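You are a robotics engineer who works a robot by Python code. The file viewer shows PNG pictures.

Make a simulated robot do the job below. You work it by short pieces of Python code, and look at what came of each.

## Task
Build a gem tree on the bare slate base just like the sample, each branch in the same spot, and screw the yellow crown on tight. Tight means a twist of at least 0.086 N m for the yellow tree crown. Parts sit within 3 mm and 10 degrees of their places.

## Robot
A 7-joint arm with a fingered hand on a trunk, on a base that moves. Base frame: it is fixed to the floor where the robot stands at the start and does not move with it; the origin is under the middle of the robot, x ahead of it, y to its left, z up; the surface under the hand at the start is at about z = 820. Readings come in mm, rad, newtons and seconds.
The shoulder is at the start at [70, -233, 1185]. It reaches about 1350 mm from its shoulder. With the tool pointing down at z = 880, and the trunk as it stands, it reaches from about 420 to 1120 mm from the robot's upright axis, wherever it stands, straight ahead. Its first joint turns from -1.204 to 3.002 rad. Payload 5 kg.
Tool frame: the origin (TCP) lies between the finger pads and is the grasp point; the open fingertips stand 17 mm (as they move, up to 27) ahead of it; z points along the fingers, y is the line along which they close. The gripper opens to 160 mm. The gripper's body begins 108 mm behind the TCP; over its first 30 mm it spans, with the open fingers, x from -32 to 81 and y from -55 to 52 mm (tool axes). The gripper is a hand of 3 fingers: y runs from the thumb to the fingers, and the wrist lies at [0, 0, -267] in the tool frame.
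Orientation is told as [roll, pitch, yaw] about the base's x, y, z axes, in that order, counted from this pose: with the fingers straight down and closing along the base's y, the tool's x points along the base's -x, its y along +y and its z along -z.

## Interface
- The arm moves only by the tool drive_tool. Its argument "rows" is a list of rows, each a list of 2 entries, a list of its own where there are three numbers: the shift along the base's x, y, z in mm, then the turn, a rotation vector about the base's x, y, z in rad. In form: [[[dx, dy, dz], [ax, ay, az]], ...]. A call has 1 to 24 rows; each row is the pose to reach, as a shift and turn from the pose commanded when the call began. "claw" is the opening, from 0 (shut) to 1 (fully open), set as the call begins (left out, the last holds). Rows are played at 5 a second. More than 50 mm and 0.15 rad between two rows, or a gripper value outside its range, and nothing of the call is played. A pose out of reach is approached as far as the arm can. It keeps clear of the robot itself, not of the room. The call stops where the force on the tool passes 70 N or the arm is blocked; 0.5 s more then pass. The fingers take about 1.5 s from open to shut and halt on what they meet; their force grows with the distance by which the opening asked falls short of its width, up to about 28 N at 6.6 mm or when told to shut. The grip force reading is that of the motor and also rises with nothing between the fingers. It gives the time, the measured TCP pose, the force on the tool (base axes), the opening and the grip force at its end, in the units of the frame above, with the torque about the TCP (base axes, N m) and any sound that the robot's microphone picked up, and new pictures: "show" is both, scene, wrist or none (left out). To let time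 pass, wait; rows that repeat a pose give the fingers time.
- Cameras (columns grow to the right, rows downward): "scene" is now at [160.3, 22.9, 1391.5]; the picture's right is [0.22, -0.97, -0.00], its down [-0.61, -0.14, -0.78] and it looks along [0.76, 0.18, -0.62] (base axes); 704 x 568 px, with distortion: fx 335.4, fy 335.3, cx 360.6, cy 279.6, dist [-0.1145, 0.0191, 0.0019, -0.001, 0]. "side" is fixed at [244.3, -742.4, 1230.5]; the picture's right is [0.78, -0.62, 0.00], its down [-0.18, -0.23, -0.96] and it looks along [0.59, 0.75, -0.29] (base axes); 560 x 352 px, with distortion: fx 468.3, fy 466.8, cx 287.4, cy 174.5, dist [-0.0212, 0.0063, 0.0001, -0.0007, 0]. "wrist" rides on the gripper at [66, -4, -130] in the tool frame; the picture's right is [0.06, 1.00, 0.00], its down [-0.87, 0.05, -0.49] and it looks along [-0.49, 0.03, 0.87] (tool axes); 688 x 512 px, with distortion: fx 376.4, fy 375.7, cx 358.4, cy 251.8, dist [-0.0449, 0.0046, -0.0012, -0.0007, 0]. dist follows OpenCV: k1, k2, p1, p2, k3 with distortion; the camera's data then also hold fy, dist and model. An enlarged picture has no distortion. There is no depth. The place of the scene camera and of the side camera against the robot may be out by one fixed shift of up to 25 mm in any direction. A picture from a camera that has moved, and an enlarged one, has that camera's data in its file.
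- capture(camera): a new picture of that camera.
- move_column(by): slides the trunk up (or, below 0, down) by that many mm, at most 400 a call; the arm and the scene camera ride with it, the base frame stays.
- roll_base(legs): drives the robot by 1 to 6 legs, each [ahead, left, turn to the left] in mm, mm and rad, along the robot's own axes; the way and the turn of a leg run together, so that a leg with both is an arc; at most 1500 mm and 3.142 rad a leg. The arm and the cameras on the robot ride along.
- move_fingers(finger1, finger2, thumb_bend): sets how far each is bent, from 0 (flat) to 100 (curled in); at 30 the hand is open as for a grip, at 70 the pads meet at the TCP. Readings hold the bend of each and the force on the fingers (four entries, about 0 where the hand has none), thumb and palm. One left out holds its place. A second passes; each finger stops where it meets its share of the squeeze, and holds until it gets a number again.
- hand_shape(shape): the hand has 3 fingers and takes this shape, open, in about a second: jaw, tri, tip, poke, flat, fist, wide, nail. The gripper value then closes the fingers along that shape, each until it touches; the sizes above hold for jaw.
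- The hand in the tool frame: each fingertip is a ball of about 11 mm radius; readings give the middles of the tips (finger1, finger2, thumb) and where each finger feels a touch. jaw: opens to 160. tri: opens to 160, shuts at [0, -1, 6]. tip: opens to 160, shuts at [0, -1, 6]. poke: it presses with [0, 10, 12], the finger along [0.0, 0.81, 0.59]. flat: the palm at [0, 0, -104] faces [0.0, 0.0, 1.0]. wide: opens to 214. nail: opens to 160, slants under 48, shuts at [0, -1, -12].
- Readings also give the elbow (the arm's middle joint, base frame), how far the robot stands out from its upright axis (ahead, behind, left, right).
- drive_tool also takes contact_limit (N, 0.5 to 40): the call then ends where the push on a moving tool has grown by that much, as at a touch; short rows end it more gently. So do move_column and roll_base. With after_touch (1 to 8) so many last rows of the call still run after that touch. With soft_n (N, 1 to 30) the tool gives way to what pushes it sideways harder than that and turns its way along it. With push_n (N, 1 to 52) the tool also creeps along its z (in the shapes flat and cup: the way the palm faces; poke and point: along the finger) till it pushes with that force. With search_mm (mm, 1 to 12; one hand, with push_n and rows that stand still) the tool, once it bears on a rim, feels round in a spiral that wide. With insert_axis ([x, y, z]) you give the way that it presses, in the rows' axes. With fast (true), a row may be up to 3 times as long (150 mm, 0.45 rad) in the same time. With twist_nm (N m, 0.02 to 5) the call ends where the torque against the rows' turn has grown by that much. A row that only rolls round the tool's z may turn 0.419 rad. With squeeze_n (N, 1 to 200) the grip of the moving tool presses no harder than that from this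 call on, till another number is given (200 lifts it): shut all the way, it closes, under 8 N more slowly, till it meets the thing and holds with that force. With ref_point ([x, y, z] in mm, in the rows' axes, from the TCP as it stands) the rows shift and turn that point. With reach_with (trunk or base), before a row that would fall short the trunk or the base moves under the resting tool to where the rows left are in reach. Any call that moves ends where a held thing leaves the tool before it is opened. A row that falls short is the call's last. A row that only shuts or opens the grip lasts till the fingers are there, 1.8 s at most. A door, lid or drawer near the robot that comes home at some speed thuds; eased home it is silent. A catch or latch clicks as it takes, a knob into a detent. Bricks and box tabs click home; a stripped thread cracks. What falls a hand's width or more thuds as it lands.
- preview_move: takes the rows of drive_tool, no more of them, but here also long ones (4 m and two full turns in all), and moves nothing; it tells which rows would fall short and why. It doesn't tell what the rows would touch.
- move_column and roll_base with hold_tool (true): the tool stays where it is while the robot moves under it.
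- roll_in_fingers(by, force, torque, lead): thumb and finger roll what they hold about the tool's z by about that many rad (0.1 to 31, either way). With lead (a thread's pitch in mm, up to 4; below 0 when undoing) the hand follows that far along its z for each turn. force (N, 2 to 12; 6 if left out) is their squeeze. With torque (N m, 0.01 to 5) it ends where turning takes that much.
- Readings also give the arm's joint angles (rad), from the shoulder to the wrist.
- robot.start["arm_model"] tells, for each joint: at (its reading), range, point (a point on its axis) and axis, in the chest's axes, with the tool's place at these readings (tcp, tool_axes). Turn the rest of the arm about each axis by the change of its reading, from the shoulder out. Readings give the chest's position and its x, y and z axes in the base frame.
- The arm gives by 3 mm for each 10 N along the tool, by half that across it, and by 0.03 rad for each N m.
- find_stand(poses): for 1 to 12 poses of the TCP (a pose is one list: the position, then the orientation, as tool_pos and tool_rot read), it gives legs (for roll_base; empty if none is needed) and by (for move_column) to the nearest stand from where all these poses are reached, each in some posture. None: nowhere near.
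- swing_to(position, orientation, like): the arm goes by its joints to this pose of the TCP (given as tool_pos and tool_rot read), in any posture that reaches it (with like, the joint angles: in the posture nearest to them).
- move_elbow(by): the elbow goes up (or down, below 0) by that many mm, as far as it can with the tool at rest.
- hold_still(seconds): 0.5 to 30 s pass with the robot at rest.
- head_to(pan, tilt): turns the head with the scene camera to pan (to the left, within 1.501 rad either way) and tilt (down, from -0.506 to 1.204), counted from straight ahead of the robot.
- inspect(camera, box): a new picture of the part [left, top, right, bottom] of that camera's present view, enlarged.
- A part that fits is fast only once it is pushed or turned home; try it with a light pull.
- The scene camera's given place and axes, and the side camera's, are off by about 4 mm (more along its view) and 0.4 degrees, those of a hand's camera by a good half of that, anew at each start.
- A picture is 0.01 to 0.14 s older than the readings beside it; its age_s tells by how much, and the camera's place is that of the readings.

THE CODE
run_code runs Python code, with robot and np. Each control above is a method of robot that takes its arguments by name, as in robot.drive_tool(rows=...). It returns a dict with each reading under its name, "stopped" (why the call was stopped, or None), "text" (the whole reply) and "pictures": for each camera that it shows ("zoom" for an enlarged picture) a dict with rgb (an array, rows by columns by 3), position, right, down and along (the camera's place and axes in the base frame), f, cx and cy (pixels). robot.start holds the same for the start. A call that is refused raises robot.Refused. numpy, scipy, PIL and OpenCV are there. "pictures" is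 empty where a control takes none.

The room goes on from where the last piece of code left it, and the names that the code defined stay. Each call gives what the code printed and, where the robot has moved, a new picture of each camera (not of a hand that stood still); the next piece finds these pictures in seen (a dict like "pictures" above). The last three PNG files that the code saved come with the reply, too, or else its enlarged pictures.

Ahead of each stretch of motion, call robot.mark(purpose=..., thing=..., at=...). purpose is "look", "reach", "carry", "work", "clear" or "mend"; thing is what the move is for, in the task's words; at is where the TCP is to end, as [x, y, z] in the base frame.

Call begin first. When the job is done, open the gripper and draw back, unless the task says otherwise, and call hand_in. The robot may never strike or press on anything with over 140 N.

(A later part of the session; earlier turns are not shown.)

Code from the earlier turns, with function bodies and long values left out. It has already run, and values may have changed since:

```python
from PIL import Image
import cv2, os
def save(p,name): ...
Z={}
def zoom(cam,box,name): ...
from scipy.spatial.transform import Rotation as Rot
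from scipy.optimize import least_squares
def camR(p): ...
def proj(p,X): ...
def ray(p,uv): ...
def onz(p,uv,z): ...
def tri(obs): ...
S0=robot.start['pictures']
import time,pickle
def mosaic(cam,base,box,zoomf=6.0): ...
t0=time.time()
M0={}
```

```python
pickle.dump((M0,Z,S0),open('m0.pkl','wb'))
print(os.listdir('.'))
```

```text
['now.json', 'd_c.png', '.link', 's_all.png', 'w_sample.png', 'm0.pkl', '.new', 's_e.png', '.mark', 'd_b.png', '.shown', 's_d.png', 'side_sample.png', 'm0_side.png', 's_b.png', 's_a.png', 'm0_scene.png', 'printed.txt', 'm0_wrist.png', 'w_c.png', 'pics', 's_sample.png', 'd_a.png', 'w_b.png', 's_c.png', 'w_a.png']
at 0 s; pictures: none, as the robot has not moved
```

View /workdir/runs/start0/m0_scene.png

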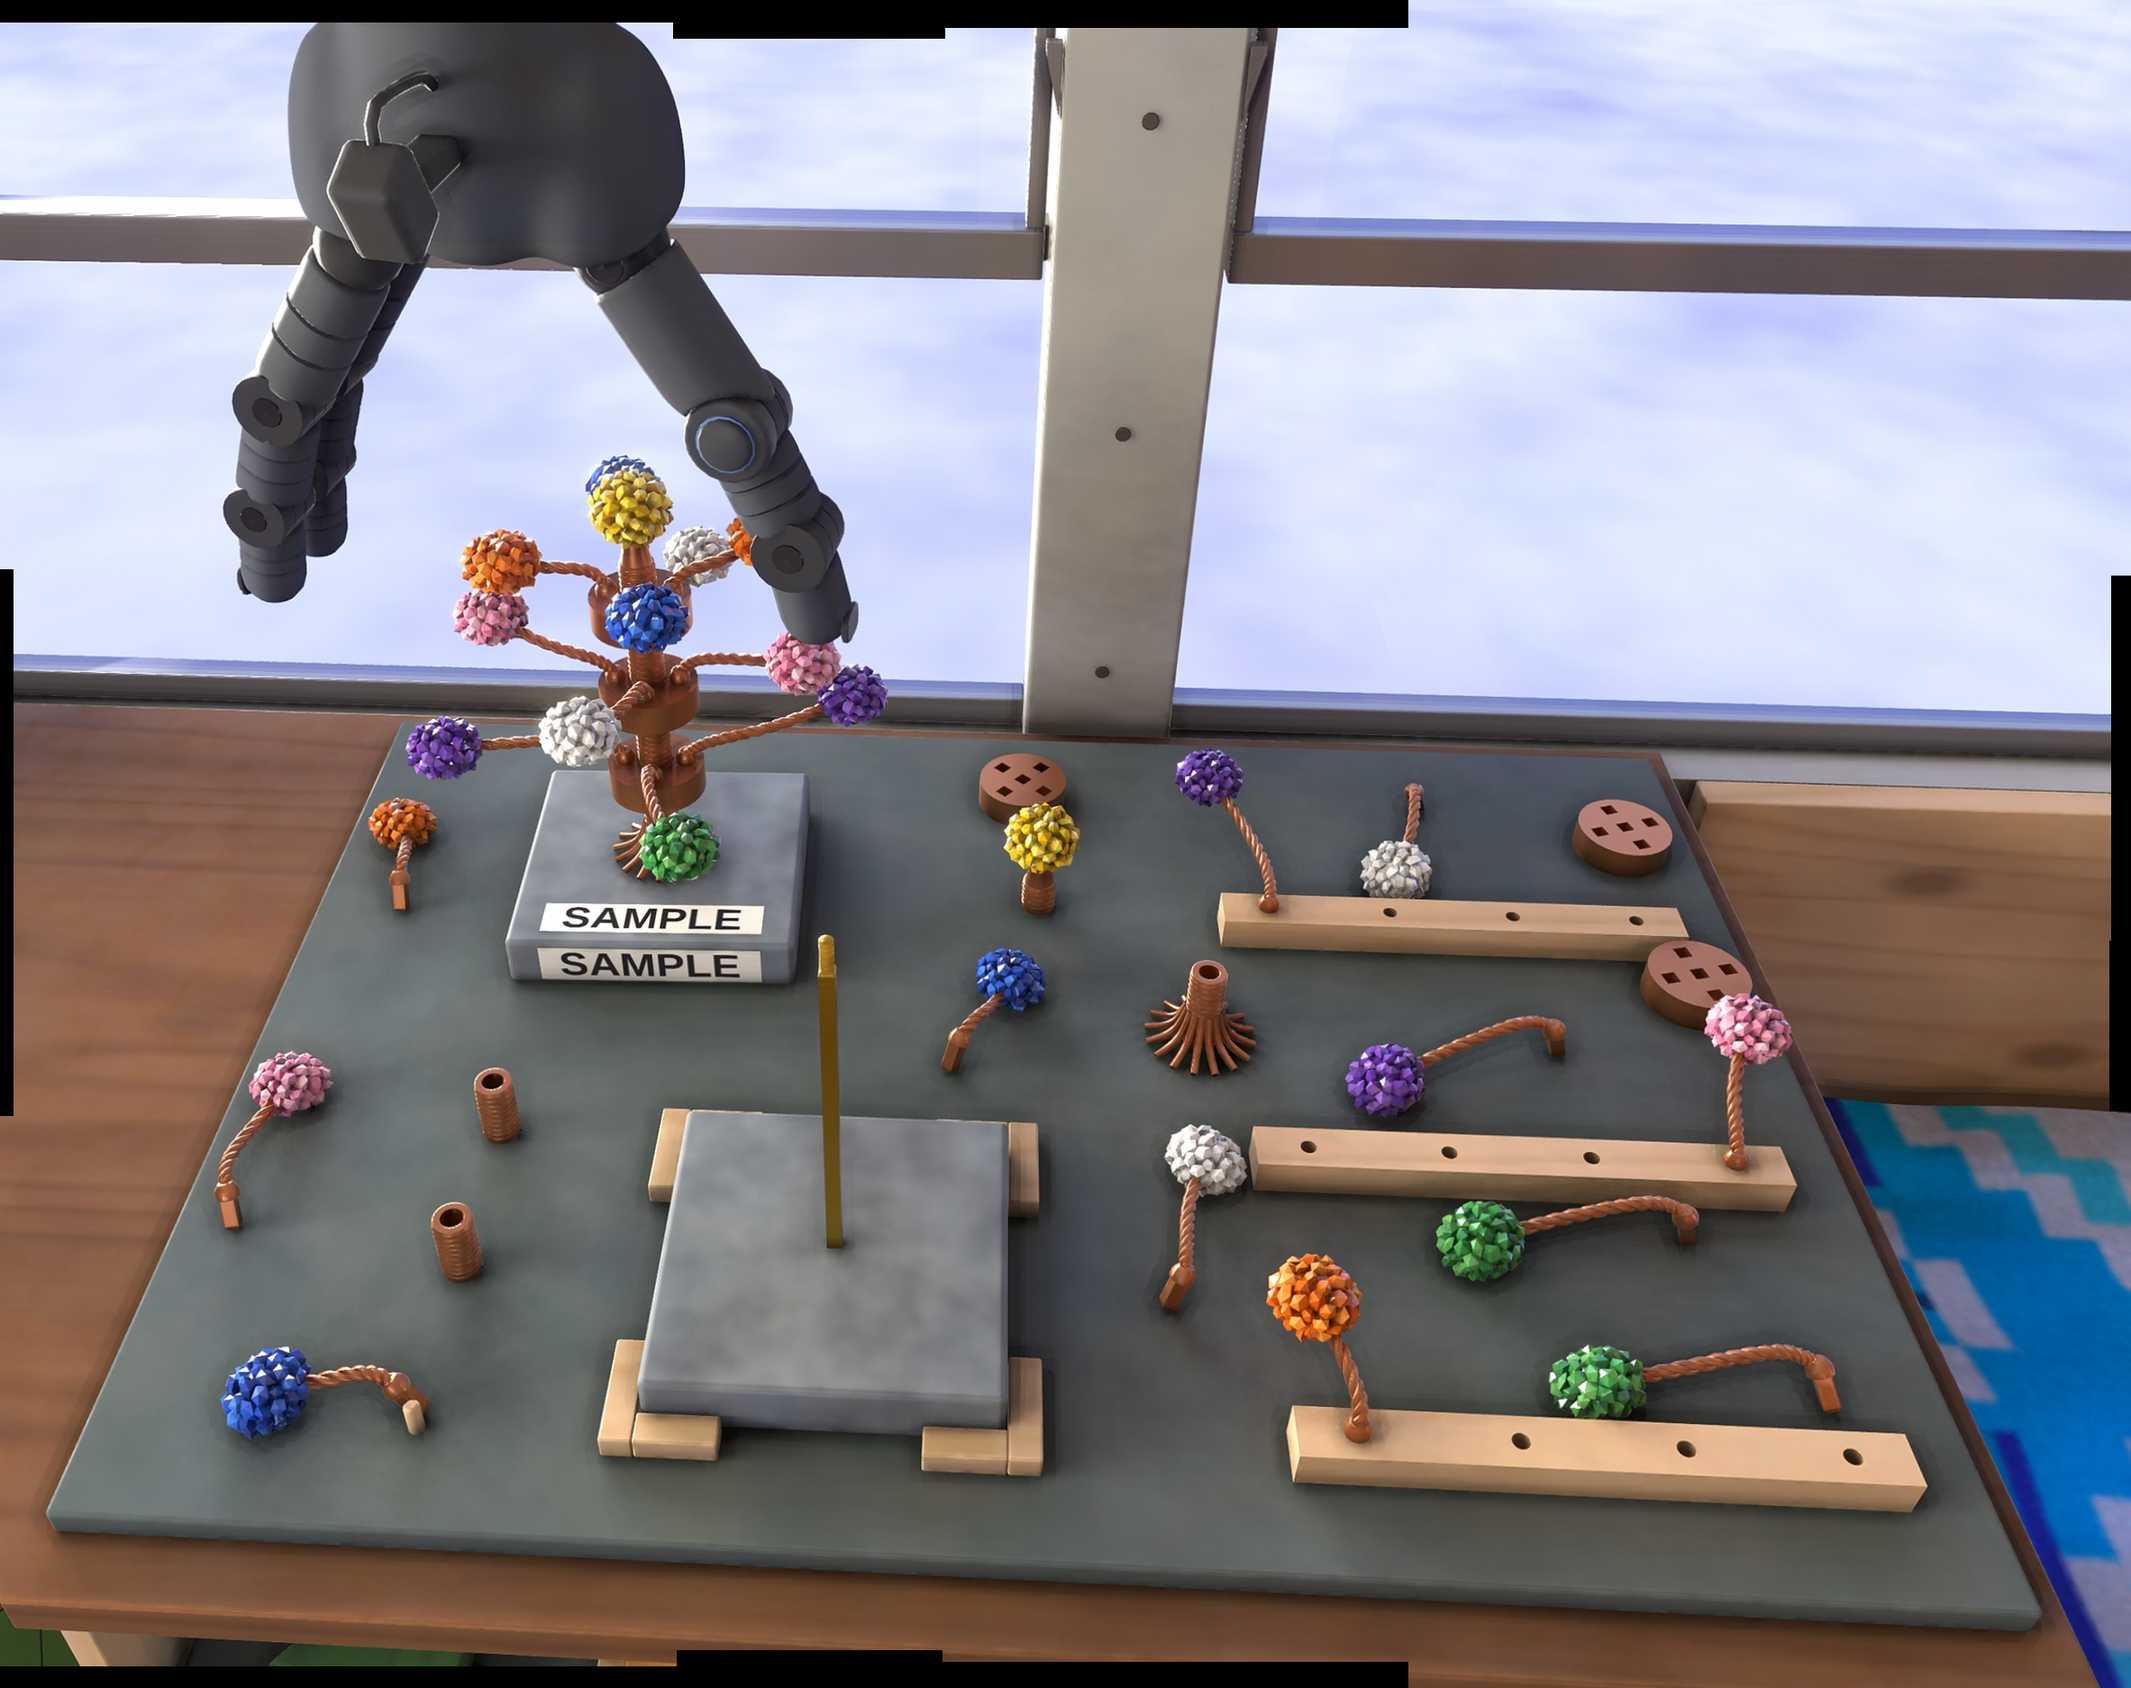

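View /workdir/runs/start0/m0_side.png

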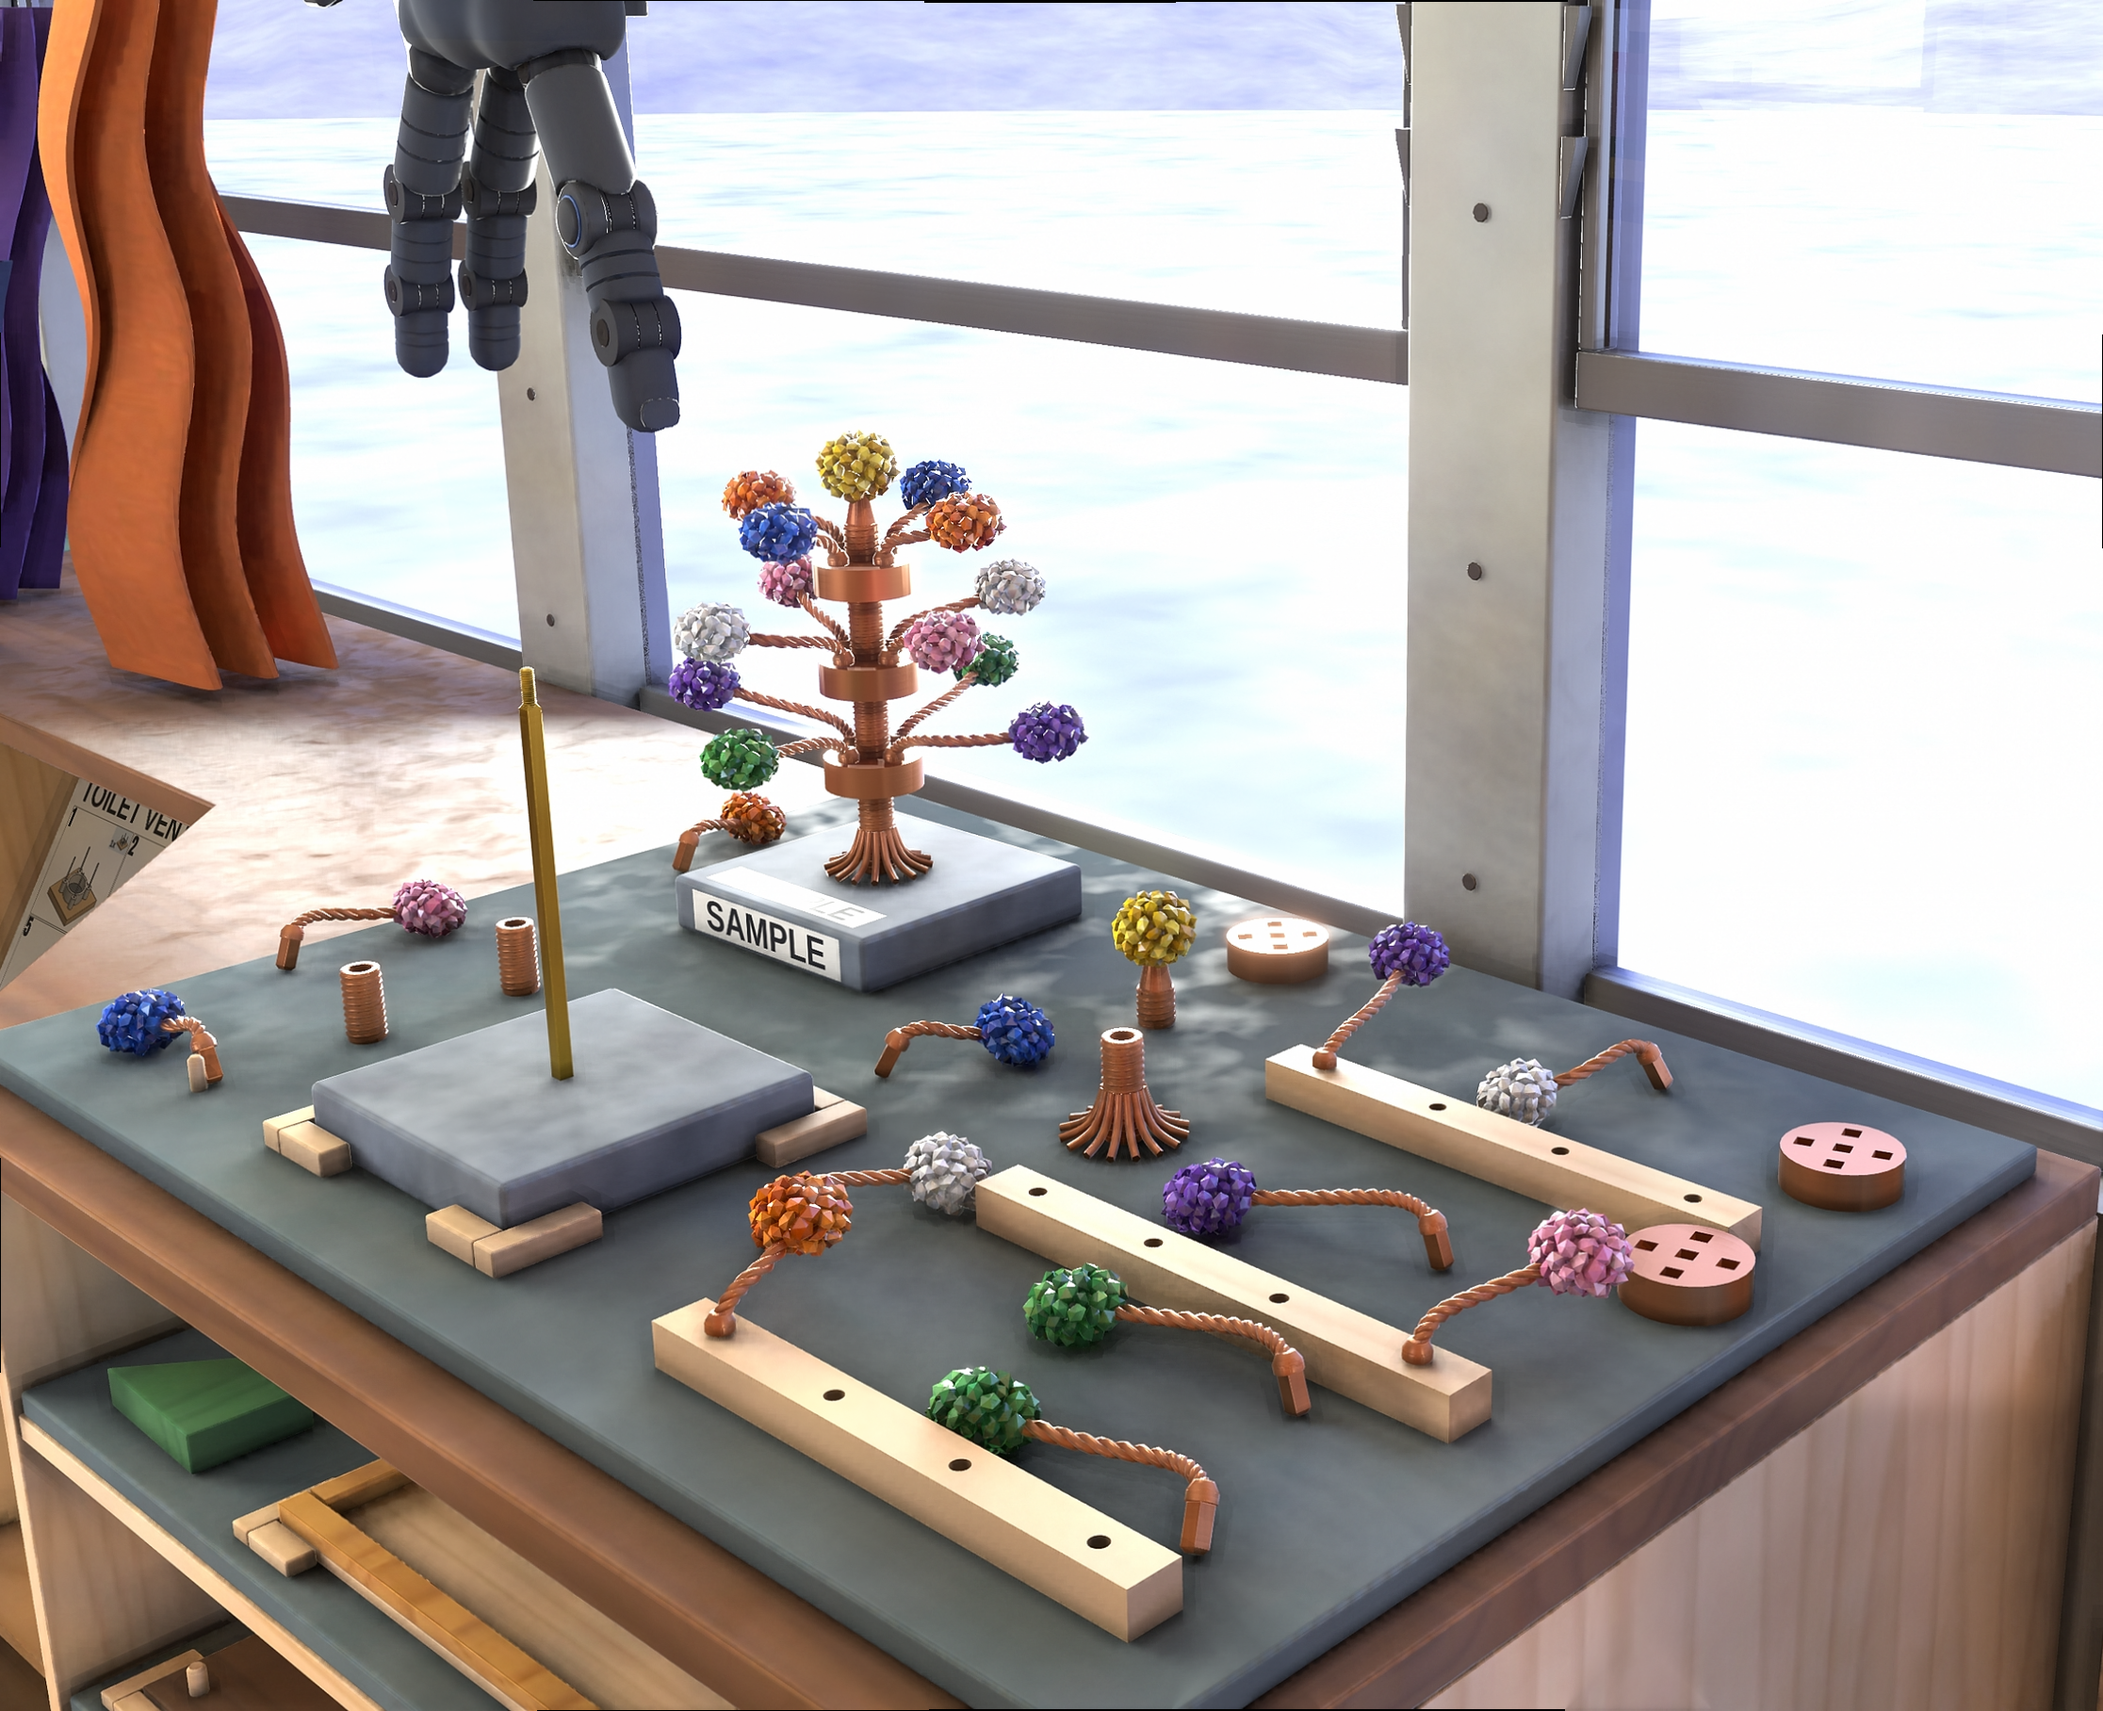

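View /workdir/runs/start0/m0_wrist.png

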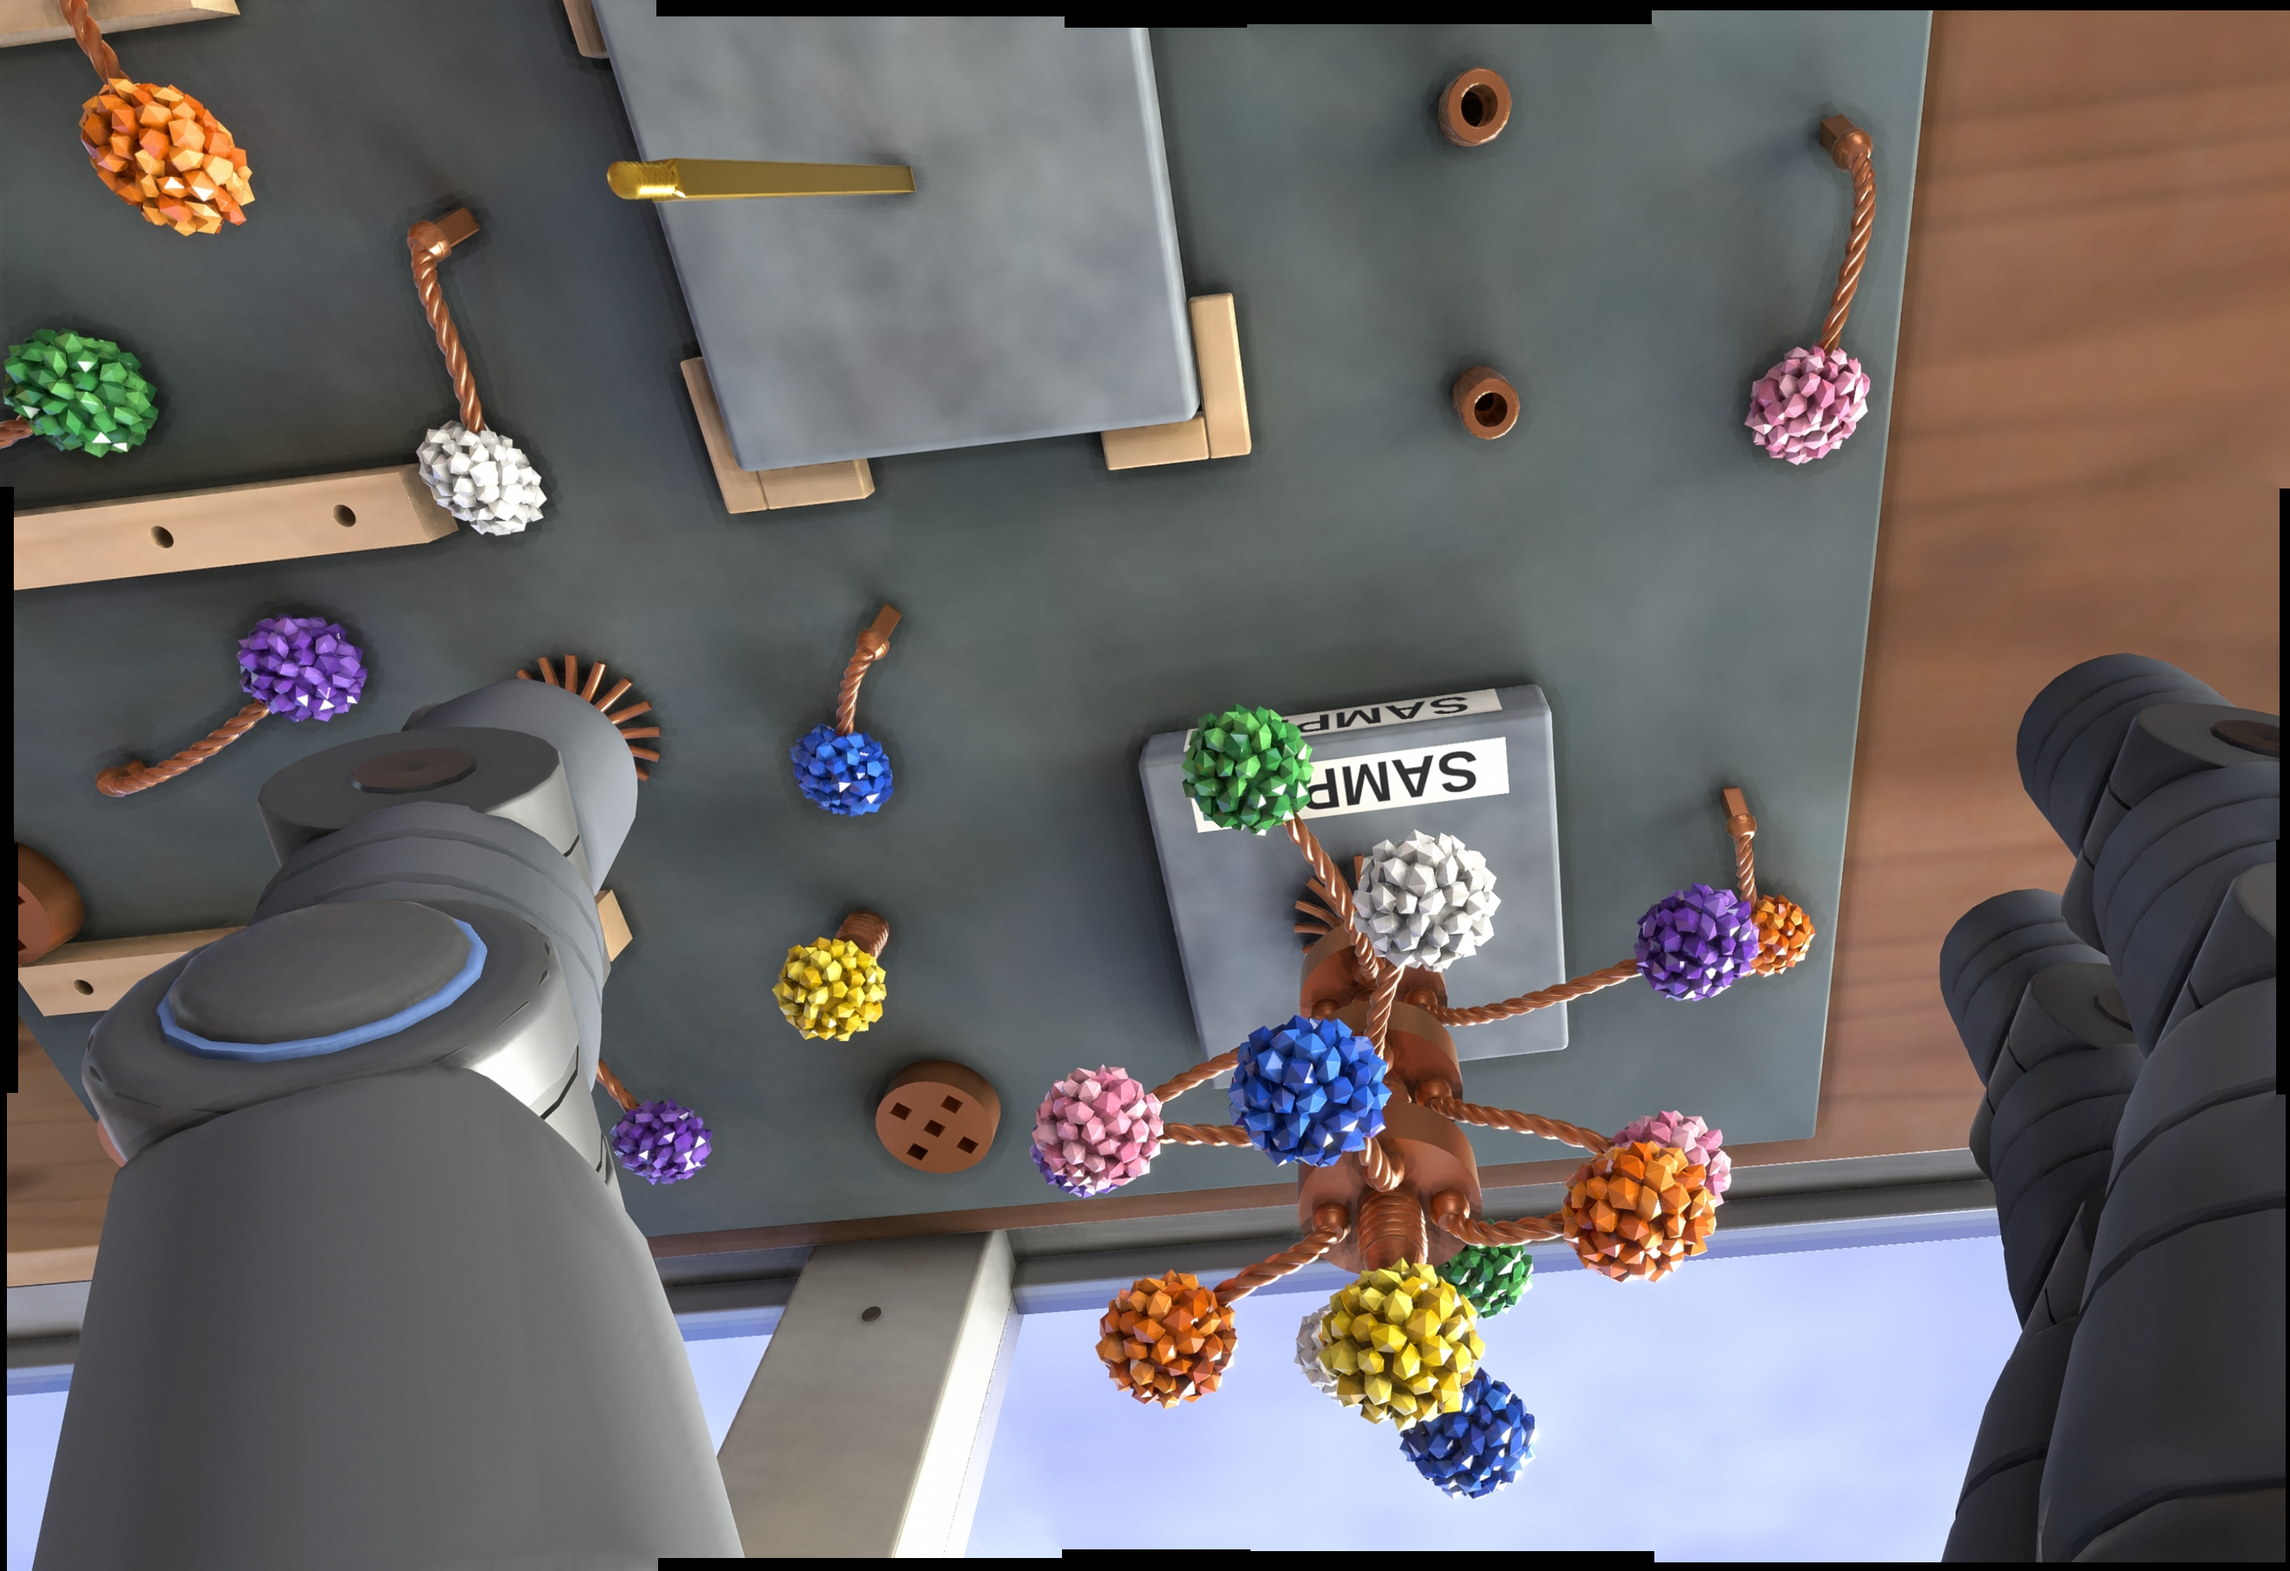

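```python
SC={'scene':2365/2156,'side':2232/2134,'wrist':2648/2324}
def D(c,uv): return (np.array(uv,float)+0.5)*SC[c]-0.5
def darkc(p,uv,r=16):
    u,v=int(round(uv[0])),int(round(uv[1]))
    g=p['rgb'][v-r:v+r+1,u-r:u+r+1].astype(float)[...,0]
    bg=np.median(np.r_[g[0],g[-1],g[:,0],g[:,-1]])
    m=(g<bg*0.72).astype(np.uint8)
    n,l=cv2.connectedComponents(m); 
    k=l[r,r]
    if k==0: return np.array(uv,float)
    ys,xs=np.nonzero(l==k); return np.array([xs.mean()+u-r,ys.mean()+v-r])
P={
'r2h1':((1324,1160),(1053,1209),(349,523),1),
'r2h2':((1466,1166),(1170,1261),(164,545),1),
'r2h3':((1610,1171),(1298,1317),None,1),
'r1h2':((1539,1458),(846,1415),None,1),
'r1h3':((1706,1466),(973,1486),None,1),
'r1h4':((1874,1474),(1114,1564),None,1),
'r3h2':((1406,923),(1458,1123),None,1),
'r3h3':((1530,927),(1583,1167),None,1),
'r3h4':((1655,931),(1717,1216),(85,1002),1),
'spA':((459,1229),(366,982),(1500,106),0),
'spB':((499,1093),(522,936),(1512,414),0),
'root':((1222,984),(1138,1051),None,0),
'hubA':((1034,788),(1297,948),(948,1145),0),
'hubB':((1643,836),(1870,1165),None,0),
'hubC':((1719,985),(1711,1273),None,0),
'b1':((1115,680),(1491,894),(884,1333),0),
'b2':((1136,439),(1496,579),None,0),
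'b3':((1164,122),(1502,215),None,0),
'lTL':((551,913),(735,879),(1531,805),0),
'lBL':((546,943),(717,893),(1528,748),0),
'lTR':((773,917),(900,925),(1215,845),0),
'fTL':((544,958),(701,900),(1524,719),0),
'fTR':((770,962),(852,954),None,0),
'crown':((1054,847),(1171,941),(842,1003),0),
'scrown':((637,513),(869,472),(1423,1364),0),
'thd':((798,567),(609,338),(420,780),0),
'thb':((733,449),(577,224),(325,997),0),
}
OBS={}
for k,v in P.items():
    OBS[k]=[]
    for c,uv in zip(('scene','side','wrist'),v[:3]):
        if uv is None: continue
        q=D(c,uv)
        if v[3]: q=darkc(M0[c],q,18)
        OBS[k].append((c,q))
def corr(p,x):
    q=dict(p); Rm=Rot.from_rotvec(x[3:6]).as_matrix()
    q['position']=np.array(p['position'])+x[:3]
    U,_,Vt=np.linalg.svd(camR(p)); Rc=U@Vt
    q['right'],q['down'],q['along']=Rc@Rm.T
    return q
keys=list(OBS)
X0=np.array([tri([(M0[c],uv) for c,uv in OBS[k]])[0] for k in keys])
def toolR(rot): return Rot.from_euler('xyz',rot).as_matrix()@np.diag([-1.,1,-1])
T0=toolR(robot.start['tool_rot']);tips0=np.array(robot.start['fingertips'])@T0.T+robot.start['tool_pos']
print(tips0)
def res(x):
    cams={c:corr(M0[c],x[6*i:6*i+6]) for i,c in enumerate(('scene','side','wrist'))}
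    X=x[18:].reshape(-1,3); r=[]
    for k,Xk in zip(keys,X):
        for c,uv in OBS[k]: r+=list((proj(cams[c],Xk)[0]-uv)/(1.0 if k[0]=='r' and k!='root' else 3 if k in('thd','thb','crown','scrown') else 1.5))
    for i,(sp,sr) in enumerate(((15,0.007),(15,0.007),(2,0.004))):
        r+=list(x[6*i:6*i+3]/sp)+list(x[6*i+3:6*i+6]/sr)
    zs=[X[keys.index(k)][2] for k in keys if k[0]=='r' and k!='root']; r+=list((np.array(zs)-np.mean(zs))/0.2)
    zs=[X[keys.index(k)][2] for k in ('hubA','hubB','hubC')]; r+=list((np.array(zs)-np.mean(zs))/0.3)
    zs=[X[keys.index(k)][2] for k in ('spA','spB')]; r+=list((np.array(zs)-np.mean(zs))/0.3)
    return np.array(r)
s=least_squares(res,np.r_[np.zeros(18),X0.ravel()],x_scale='jac')
print(s.x[:18].reshape(3,6),np.sqrt(np.mean(s.fun**2)))
C0={c:corr(M0[c],s.x[6*i:6*i+6]) for i,c in enumerate(('scene','side','wrist'))}
for k,X in zip(keys,s.x[18:].reshape(-1,3)):
    print(k,X.round(1),[np.round(proj(C0[c],X)[0]-uv,1).tolist() for c,uv in OBS[k]])
for c in C0: print(c,(proj(C0[c],tips0)/SC[c]).round(0).tolist())
```

```text
[[ 632.885  335.2   1094.331]
 [ 663.786  336.2   1094.969]
 [ 648.49   153.2   1096.7  ]]
[[ 6.314  0.08  14.635  0.001 -0.001 -0.002]
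 [ 5.541 -1.804 13.526  0.001 -0.     0.001]
 [-0.211  0.031 -0.501 -0.001 -0.004 -0.   ]] 0.7047227236600377
r2h1 [684.9 -35.  843.4] [[0.1, -0.4], [0.1, 0.1], [0.1, -0.3]]
r2h2 [694.4 -90.6 843.4] [[-0.1, -0.4], [0.1, -0.1], [-0.1, -0.3]]
r2h3 [ 703.9 -146.3  843.4] [[-0.1, 0.2], [0.1, -0.1]]
r1h2 [ 565.2 -112.7  843.4] [[-0.1, -0.1], [0.0, 0.3]]
r1h3 [ 574.7 -168.3  843.4] [[-0.1, -0.0], [0.0, 0.1]]
r1h4 [ 584.2 -224.   843.4] [[0.0, 0.0], [-0.0, -0.1]]
r3h2 [838.6 -65.9 843.4] [[0.1, -0.2], [-0.1, 0.0]]
r3h3 [ 848.1 -121.7  843.4] [[0.0, 0.2], [0.1, -0.2]]
r3h4 [ 857.6 -177.3  843.4] [[-0.1, 0.3], [0.3, -0.4], [0.1, -0.3]]
spA [563.9 281.7 858.9] [[-0.4, 1.4], [-1.4, -1.0], [-0.6, 1.2]]
spB [632.9 293.7 858.9] [[0.5, 0.3], [-1.6, -0.1], [-0.1, 0.9]]
root [753.1  13.7 867.4] [[0.1, -0.6], [-0.3, 0.4]]
hubA [905.1 118.4 841.4] [[0.6, 0.2], [-1.1, 1.2], [0.2, 1.1]]
hubB [ 932.3 -179.2  841.3] [[0.2, 0.5], [0.1, -0.7]]
hubC [ 828.9 -202.5  841.4] [[-0.2, 0.5], [0.2, -0.2]]
b1 [990.4  89.6 855.5] [[-0.2, 0.3], [-0.7, 0.9], [-0.3, 1.1]]
b2 [990.7  89.7 996.8] [[0.1, -0.2], [-0.1, 0.2]]
b3 [ 990.7   89.7 1148.2] [[0.1, -0.2], [-0.1, 0.2]]
lTL [744.6 315.2 856.3] [[-0.4, 0.1], [9.0, -4.1], [2.0, -5.8]]
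lBL [729.6 312.2 851.8] [[0.0, 0.2], [-0.8, 0.2], [-0.2, 0.6]]
lTR [767.5 216.7 854.4] [[0.1, -1.8], [-2.2, 2.2], [-0.5, 1.0]]
fTL [720.6 309.8 851.1] [[-0.1, 0.3], [-1.0, 0.2], [-0.3, 0.8]]
fTR [742.3 211.2 849.6] [[0.1, -0.4], [-0.2, 0.3]]
crown [825.2  97.2 869.4] [[0.5, 1.4], [-1.3, 0.4], [-0.1, 1.7]]
scrown [ 795.3  274.6 1038.1] [[-0.2, 1.5], [-1.3, 0.8], [-0.3, 1.3]]
thd [ 635.4  160.4 1119.7] [[-1.6, -0.1], [0.5, 1.3], [-0.4, 0.1]]
thb [ 633.6  177.4 1158.4] [[1.5, -0.8], [-1.2, 0.0], [0.2, -0.0]]
scene [[285.0, 578.0], [325.0, 531.0], [832.0, 612.0]]
side [[429.0, 358.0], [502.0, 350.0], [658.0, 403.0]]
wrist [[2129.0, 759.0], [2050.0, 995.0], [509.0, 803.0]]
at 0 s; pictures: none, as the robot has not moved
```

```python
OFF={c:s.x[6*i:6*i+6].copy() for i,c in enumerate(('scene','side','wrist'))}
def T3(a=None,b=None,c=None):
    o=[(C0[k],D(k,uv)) for k,uv in zip(('scene','side','wrist'),(a,b,c)) if uv is not None]
    X,e=tri(o); return X.round(1),e.round(1)
L={
'S green front':((687,857),(750,769),(1267,781)),
'S purple left':((449,757),(714,692),(1723,957)),
'S purple right':((863,703),(1063,742),None),
'S green back':(None,(1002,668),(1507,1290)),
'S white front':((586,740),(722,641),(1448,914)),
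'S pink left':((497,623),(803,586),(1693,1190)),
'S pink right':((812,670),(957,650),(1115,1145)),
'S white back':((706,562),(1025,595),None),
'S blue front':((654,625),(789,540),(1329,1107)),
'S orange left':((506,568),(770,504),(1665,1229)),
'S orange right':(None,(979,529),(1184,1359)),
'S blue back':((627,490),(949,493),(1490,1456)),
'blueL cl':((268,1408),(143,1037),None),
'blueL knob':((402,1402),(205,1058),None),
'pinkL cl':((294,1096),(436,921),(1834,411)),
'pinkL knob':((229,1205),(295,945),(1879,146)),
'pinkL end':((235,1240),(290,980),(1860,130)),
'orangeL cl':((407,832),(764,830),(1802,948)),
'orangeL knob':((404,888),(698,850),(1767,838)),
'orangeL end':((405,917),(691,880),(1758,806)),
'blueM cl':((1022,991),(1030,1046),(854,781)),
'blueM knob':((969,1050),(909,1053),(885,654)),
'blueM end':((960,1080),(896,1088),(903,622)),
'whiteN cl':((1220,1172),(961,1189),(489,485)),
'whiteN knob':((1195,1290),None,(435,243)),
'whiteF cl':((1412,880),(1540,1108),None),
'whiteF knob':((1431,802),(1674,1069),None),
'purpleM cl':((1402,1093),(1227,1214),(306,678)),
'purpleM knob':((1573,1042),(1453,1243),(117,793)),
'greenM cl':((1498,1256),(1091,1323),(82,398)),
'greenM knob':((1706,1230),(1308,1383),None),
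'greenN cl':((1616,1398),(999,1430),None),
'greenN knob':((1842,1385),(1219,1513),None),
'orangeR cl':((1330,1313),(812,1230),(170,158)),
'orangeR knob':((1374,1443),(730,1342),None),
'pinkR cl':((1769,1040),(1604,1270),None),
'pinkR knob':((1756,1171),(1438,1369),None),
'purpleR cl':((1224,786),(1430,967),(671,1159)),
'purpleR knob':((1283,912),(1345,1074),None),
'rodtip':((835,950),(534,680),(633,183)),
'rodfoot':((844,1258),(570,1091),(915,181)),
'slabFL':((645,1403),(316,1103),None),
'slabFR':((1019,1415),(509,1204),None),
'slabBL':((696,1122),(625,1003),(1214,425)),
'slabBR':((1020,1136),(826,1089),(752,479)),
'matBR':((1672,769),(2066,1163),None),
'pin':((417,1421),(198,1073),None),
}
R3={}
for k,v in L.items():
    R3[k],e=T3(*v);print(k,R3[k],e)
```

```text
S green front [712.2 234.2 930.3] [0.2 0.6 0.5]
S purple left [755.5 357.6 930. ] [0.2 0.6 0.5]
S purple right [835.9 190.2 929.9] [0.2 0.2]
S green back [881.5 315.9 929. ] [1.3 1.3]
S white front [723.4 277.  974.2] [0.1 0.8 0.8]
S pink left [797.7 346.6 975. ] [0.9 0.6 0.7]
S pink right [792.8 201.5 974.3] [0.4 0.5 0.1]
S white back [869.8 272.5 974. ] [0.5 0.5]
S blue front [ 744.8  251.7 1018.8] [0.1 0.4 0.5]
S orange left [ 773.   325.5 1019. ] [0.  0.8 0.9]
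S orange right [ 818.3  223.  1018.7] [0.3 0.3]
S blue back [ 846.9  297.7 1019.4] [1.  0.9 1.1]
blueL cl [489.  324.8 839.9] [0.3 0.3]
blueL knob [499.5 277.6 843.8] [0.2 0.2]
pinkL cl [629.1 386.3 839.9] [0.5 0.6 0.3]
pinkL knob [566.  380.2 845. ] [0.6 0.7 0.5]
pinkL end [561.9 379.4 829.8] [0.7 0.9 0.2]
orangeL cl [803.3 417.2 839.5] [1.6 1.2 2.6]
orangeL knob [759.2 395.7 844. ] [0.3 0.6 0.5]
orangeL end [754.3 395.5 830. ] [0.2 0.8 0.7]
blueM cl [759.   99.6 839.8] [0.3 0.6 0.4]
blueM knob [714.5 115.2 843.3] [0.4 0.3 0.1]
blueM end [709.  117.4 829.6] [0.5 0.5 0.5]
whiteN cl [672.7   5.  839.5] [0.3 0.1 0.3]
whiteN knob [610.3   8.9 843. ] [0.2 0.2]
whiteF cl [875.5 -69.2 840. ] [0.3 0.3]
whiteF knob [936.7 -77.7 842.4] [0.3 0.3]
purpleM cl [734.7 -66.2 838.4] [0.4 0.2 0.3]
purpleM knob [ 776.2 -136.3  842.5] [0.5 0.3 0.2]
greenM cl [ 655.8 -102.8  838.6] [0.4 0.3 0.2]
greenM knob [ 681.8 -180.3  843.2] [0. 0.]
greenN cl [ 598.8 -141.6  839.8] [0.1 0.1]
greenN knob [ 620.6 -219.9  842.3] [0.3 0.3]
orangeR cl [594.4 -37.9 864.1] [0.4 0.5 0.4]
orangeR knob [556.2 -57.1 846.6] [0.2 0.2]
pinkR cl [ 773.4 -210.   863.1] [0.1 0.1]
pinkR knob [ 714.1 -201.9  846.3] [0.2 0.2]
purpleR cl [901.   24.8 861.7] [0.1 0.5 0.4]
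purpleR knob [830.5 -10.  846.1] [0.1 0.1]
rodtip [ 588.7  138.7 1007.9] [0.2 0.3 0.1]
rodfoot [588.2 138.5 853.3] [0.5 0.4 0.1]
slabFL [514.  191.7 850.5] [0.4 0.4]
slabFR [535.8  63.4 852.9] [0.3 0.3]
slabBL [642.2 213.8 851.2] [0.1 0.7 0.6]
slabBR [663.7  85.5 851.6] [0.7 0.6 0.6]
matBR [1012.3 -203.7  828. ] [0.3 0.3]
pin [494.6 270.2 841.5] [0. 0.]
at 0 s; pictures: none, as the robot has not moved
```

```python
def rect(p,c,ex,ey,half=30,res=0.15):
    n=int(2*half/res); a=(np.arange(n)-(n-1)/2)*res
    U,V=np.meshgrid(a,-a)
    X=np.array(c,float)+U[...,None]*np.array(ex,float)+V[...,None]*np.array(ey,float)
    uv=proj(p,X.reshape(-1,3)).reshape(n,n,2).astype(np.float32)
    return cv2.remap(p['rgb'],uv[...,0],uv[...,1],cv2.INTER_CUBIC)
def grid(ims,nc,name):
    h=max(i.shape[0] for i in ims);w=max(i.shape[1] for i in ims)
    nr=(len(ims)+nc-1)//nc; G=np.zeros((nr*h,nc*w,3),np.uint8)
    for k,i in enumerate(ims): G[k//nc*h:k//nc*h+i.shape[0],k%nc*w:k%nc*w+i.shape[1]]=i
    Image.fromarray(G).save(name)
HUB={'A':np.array([905.1,118.4,841.4]),'B':np.array([932.3,-179.2,841.4]),'C':np.array([828.9,-202.5,841.4])}
ims=[rect(C0[c],HUB[h],(1,0,0),(0,1,0)) for c in('scene','side') for h in 'ABC']
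ims[3]=rect(C0['wrist'],HUB['A'],(1,0,0),(0,1,0))
grid(ims,3,'a.png')
def crop(p,X,half=40,out=400,pts=None,lines=None):
    X=np.array(X,float); d=X-p['position']; dist=np.linalg.norm(d); d/=dist
    ex=np.array(p['right'])-d*np.dot(p['right'],d); ex/=np.linalg.norm(ex); ey=np.cross(d,ex)
    q={'position':p['position'],'right':ex,'down':ey,'along':d,'f':dist*out/2/half,'cx':(out-1)/2,'cy':(out-1)/2}
    q['rgb']=rect(p,X,ex,-ey,half,2*half/out-1e-9)
    return q
ims=[]
for k in ('blueL','pinkL','greenN'):
    for c in ('scene','side'): ims.append(crop(C0[c],R3[k+' knob']-[0,0,5],20,400)['rgb'])
grid(ims,3,'b.png')
```

```text
at 0 s; pictures: a.png, b.png
```

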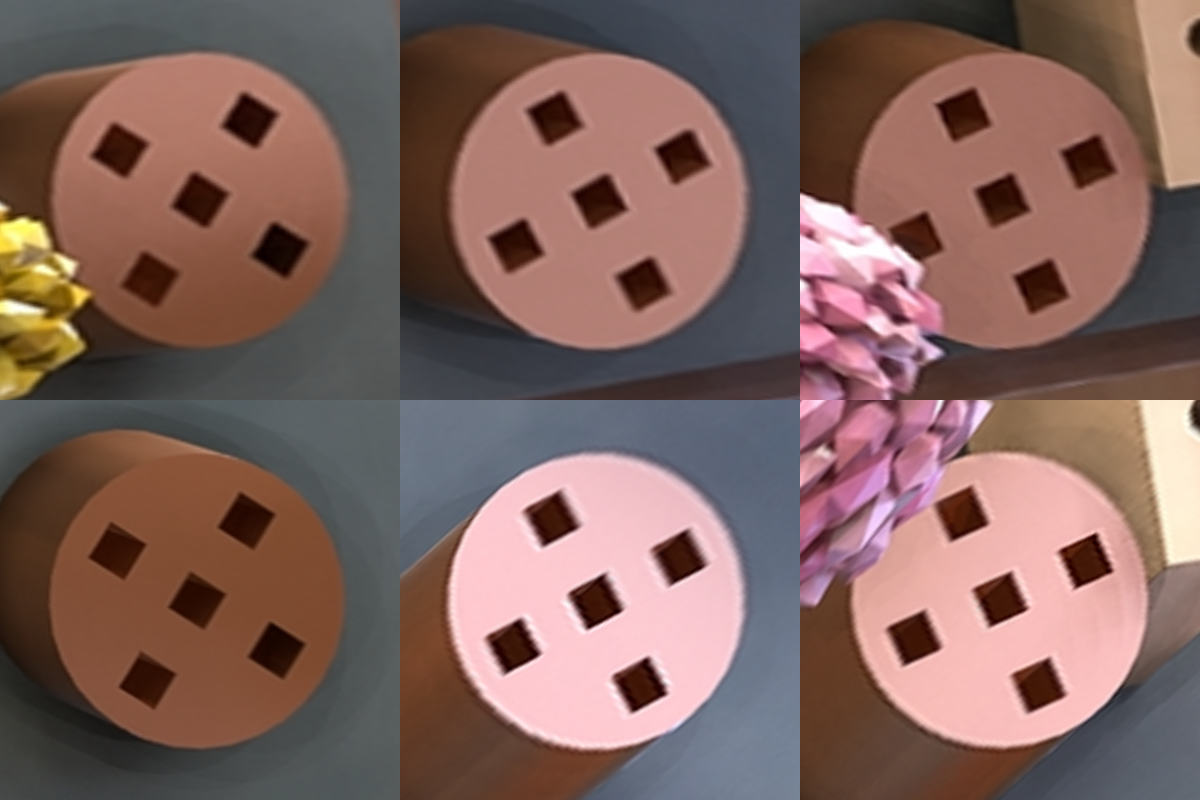

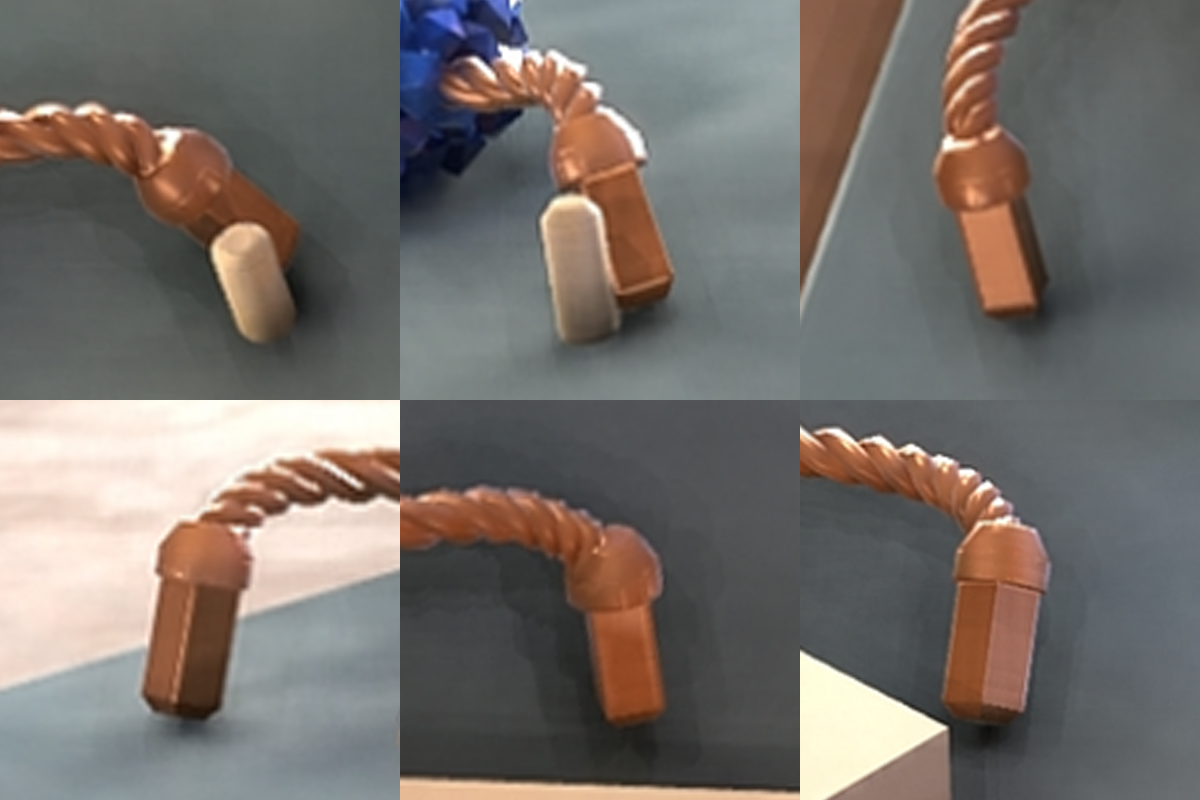

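```python
def vrect(p,c,half=30,res=0.15):
    d=np.array(c)-p['position']; d[2]=0; d/=np.linalg.norm(d)
    ex=np.array([d[1],-d[0],0]); im=rect(p,c,ex,(0,0,1),half,res).copy()
    n=im.shape[0]
    for z in range(int(np.ceil((c[2]-half)/5)*5),int(c[2]+half)+1,5):
        v=int(round((n-1)/2-(z-c[2])/res)); cv2.line(im,(0,v),(14 if z%10 else 24,v),(255,255,0),1)
        if z%10==0: cv2.putText(im,str(z),(26,v+4),0,0.4,(255,255,0),1)
    return im
im=vrect(C0['side'],np.array([795.3,274.6,950.]),110,0.2)
Image.fromarray(im).save('a.png')
ims=[vrect(C0['side'],np.array(c),30,0.15) for c in ([753.1,13.7,850],[563.9,281.7,850],[825.2,97.2,856],[588.5,138.6,990])]+[vrect(C0['scene'],np.array(c),30,0.15) for c in ([588.5,138.6,990],[825.2,97.2,856])]
grid(ims,3,'b.png')
```

```text
at 0 s; pictures: a.png, b.png
```

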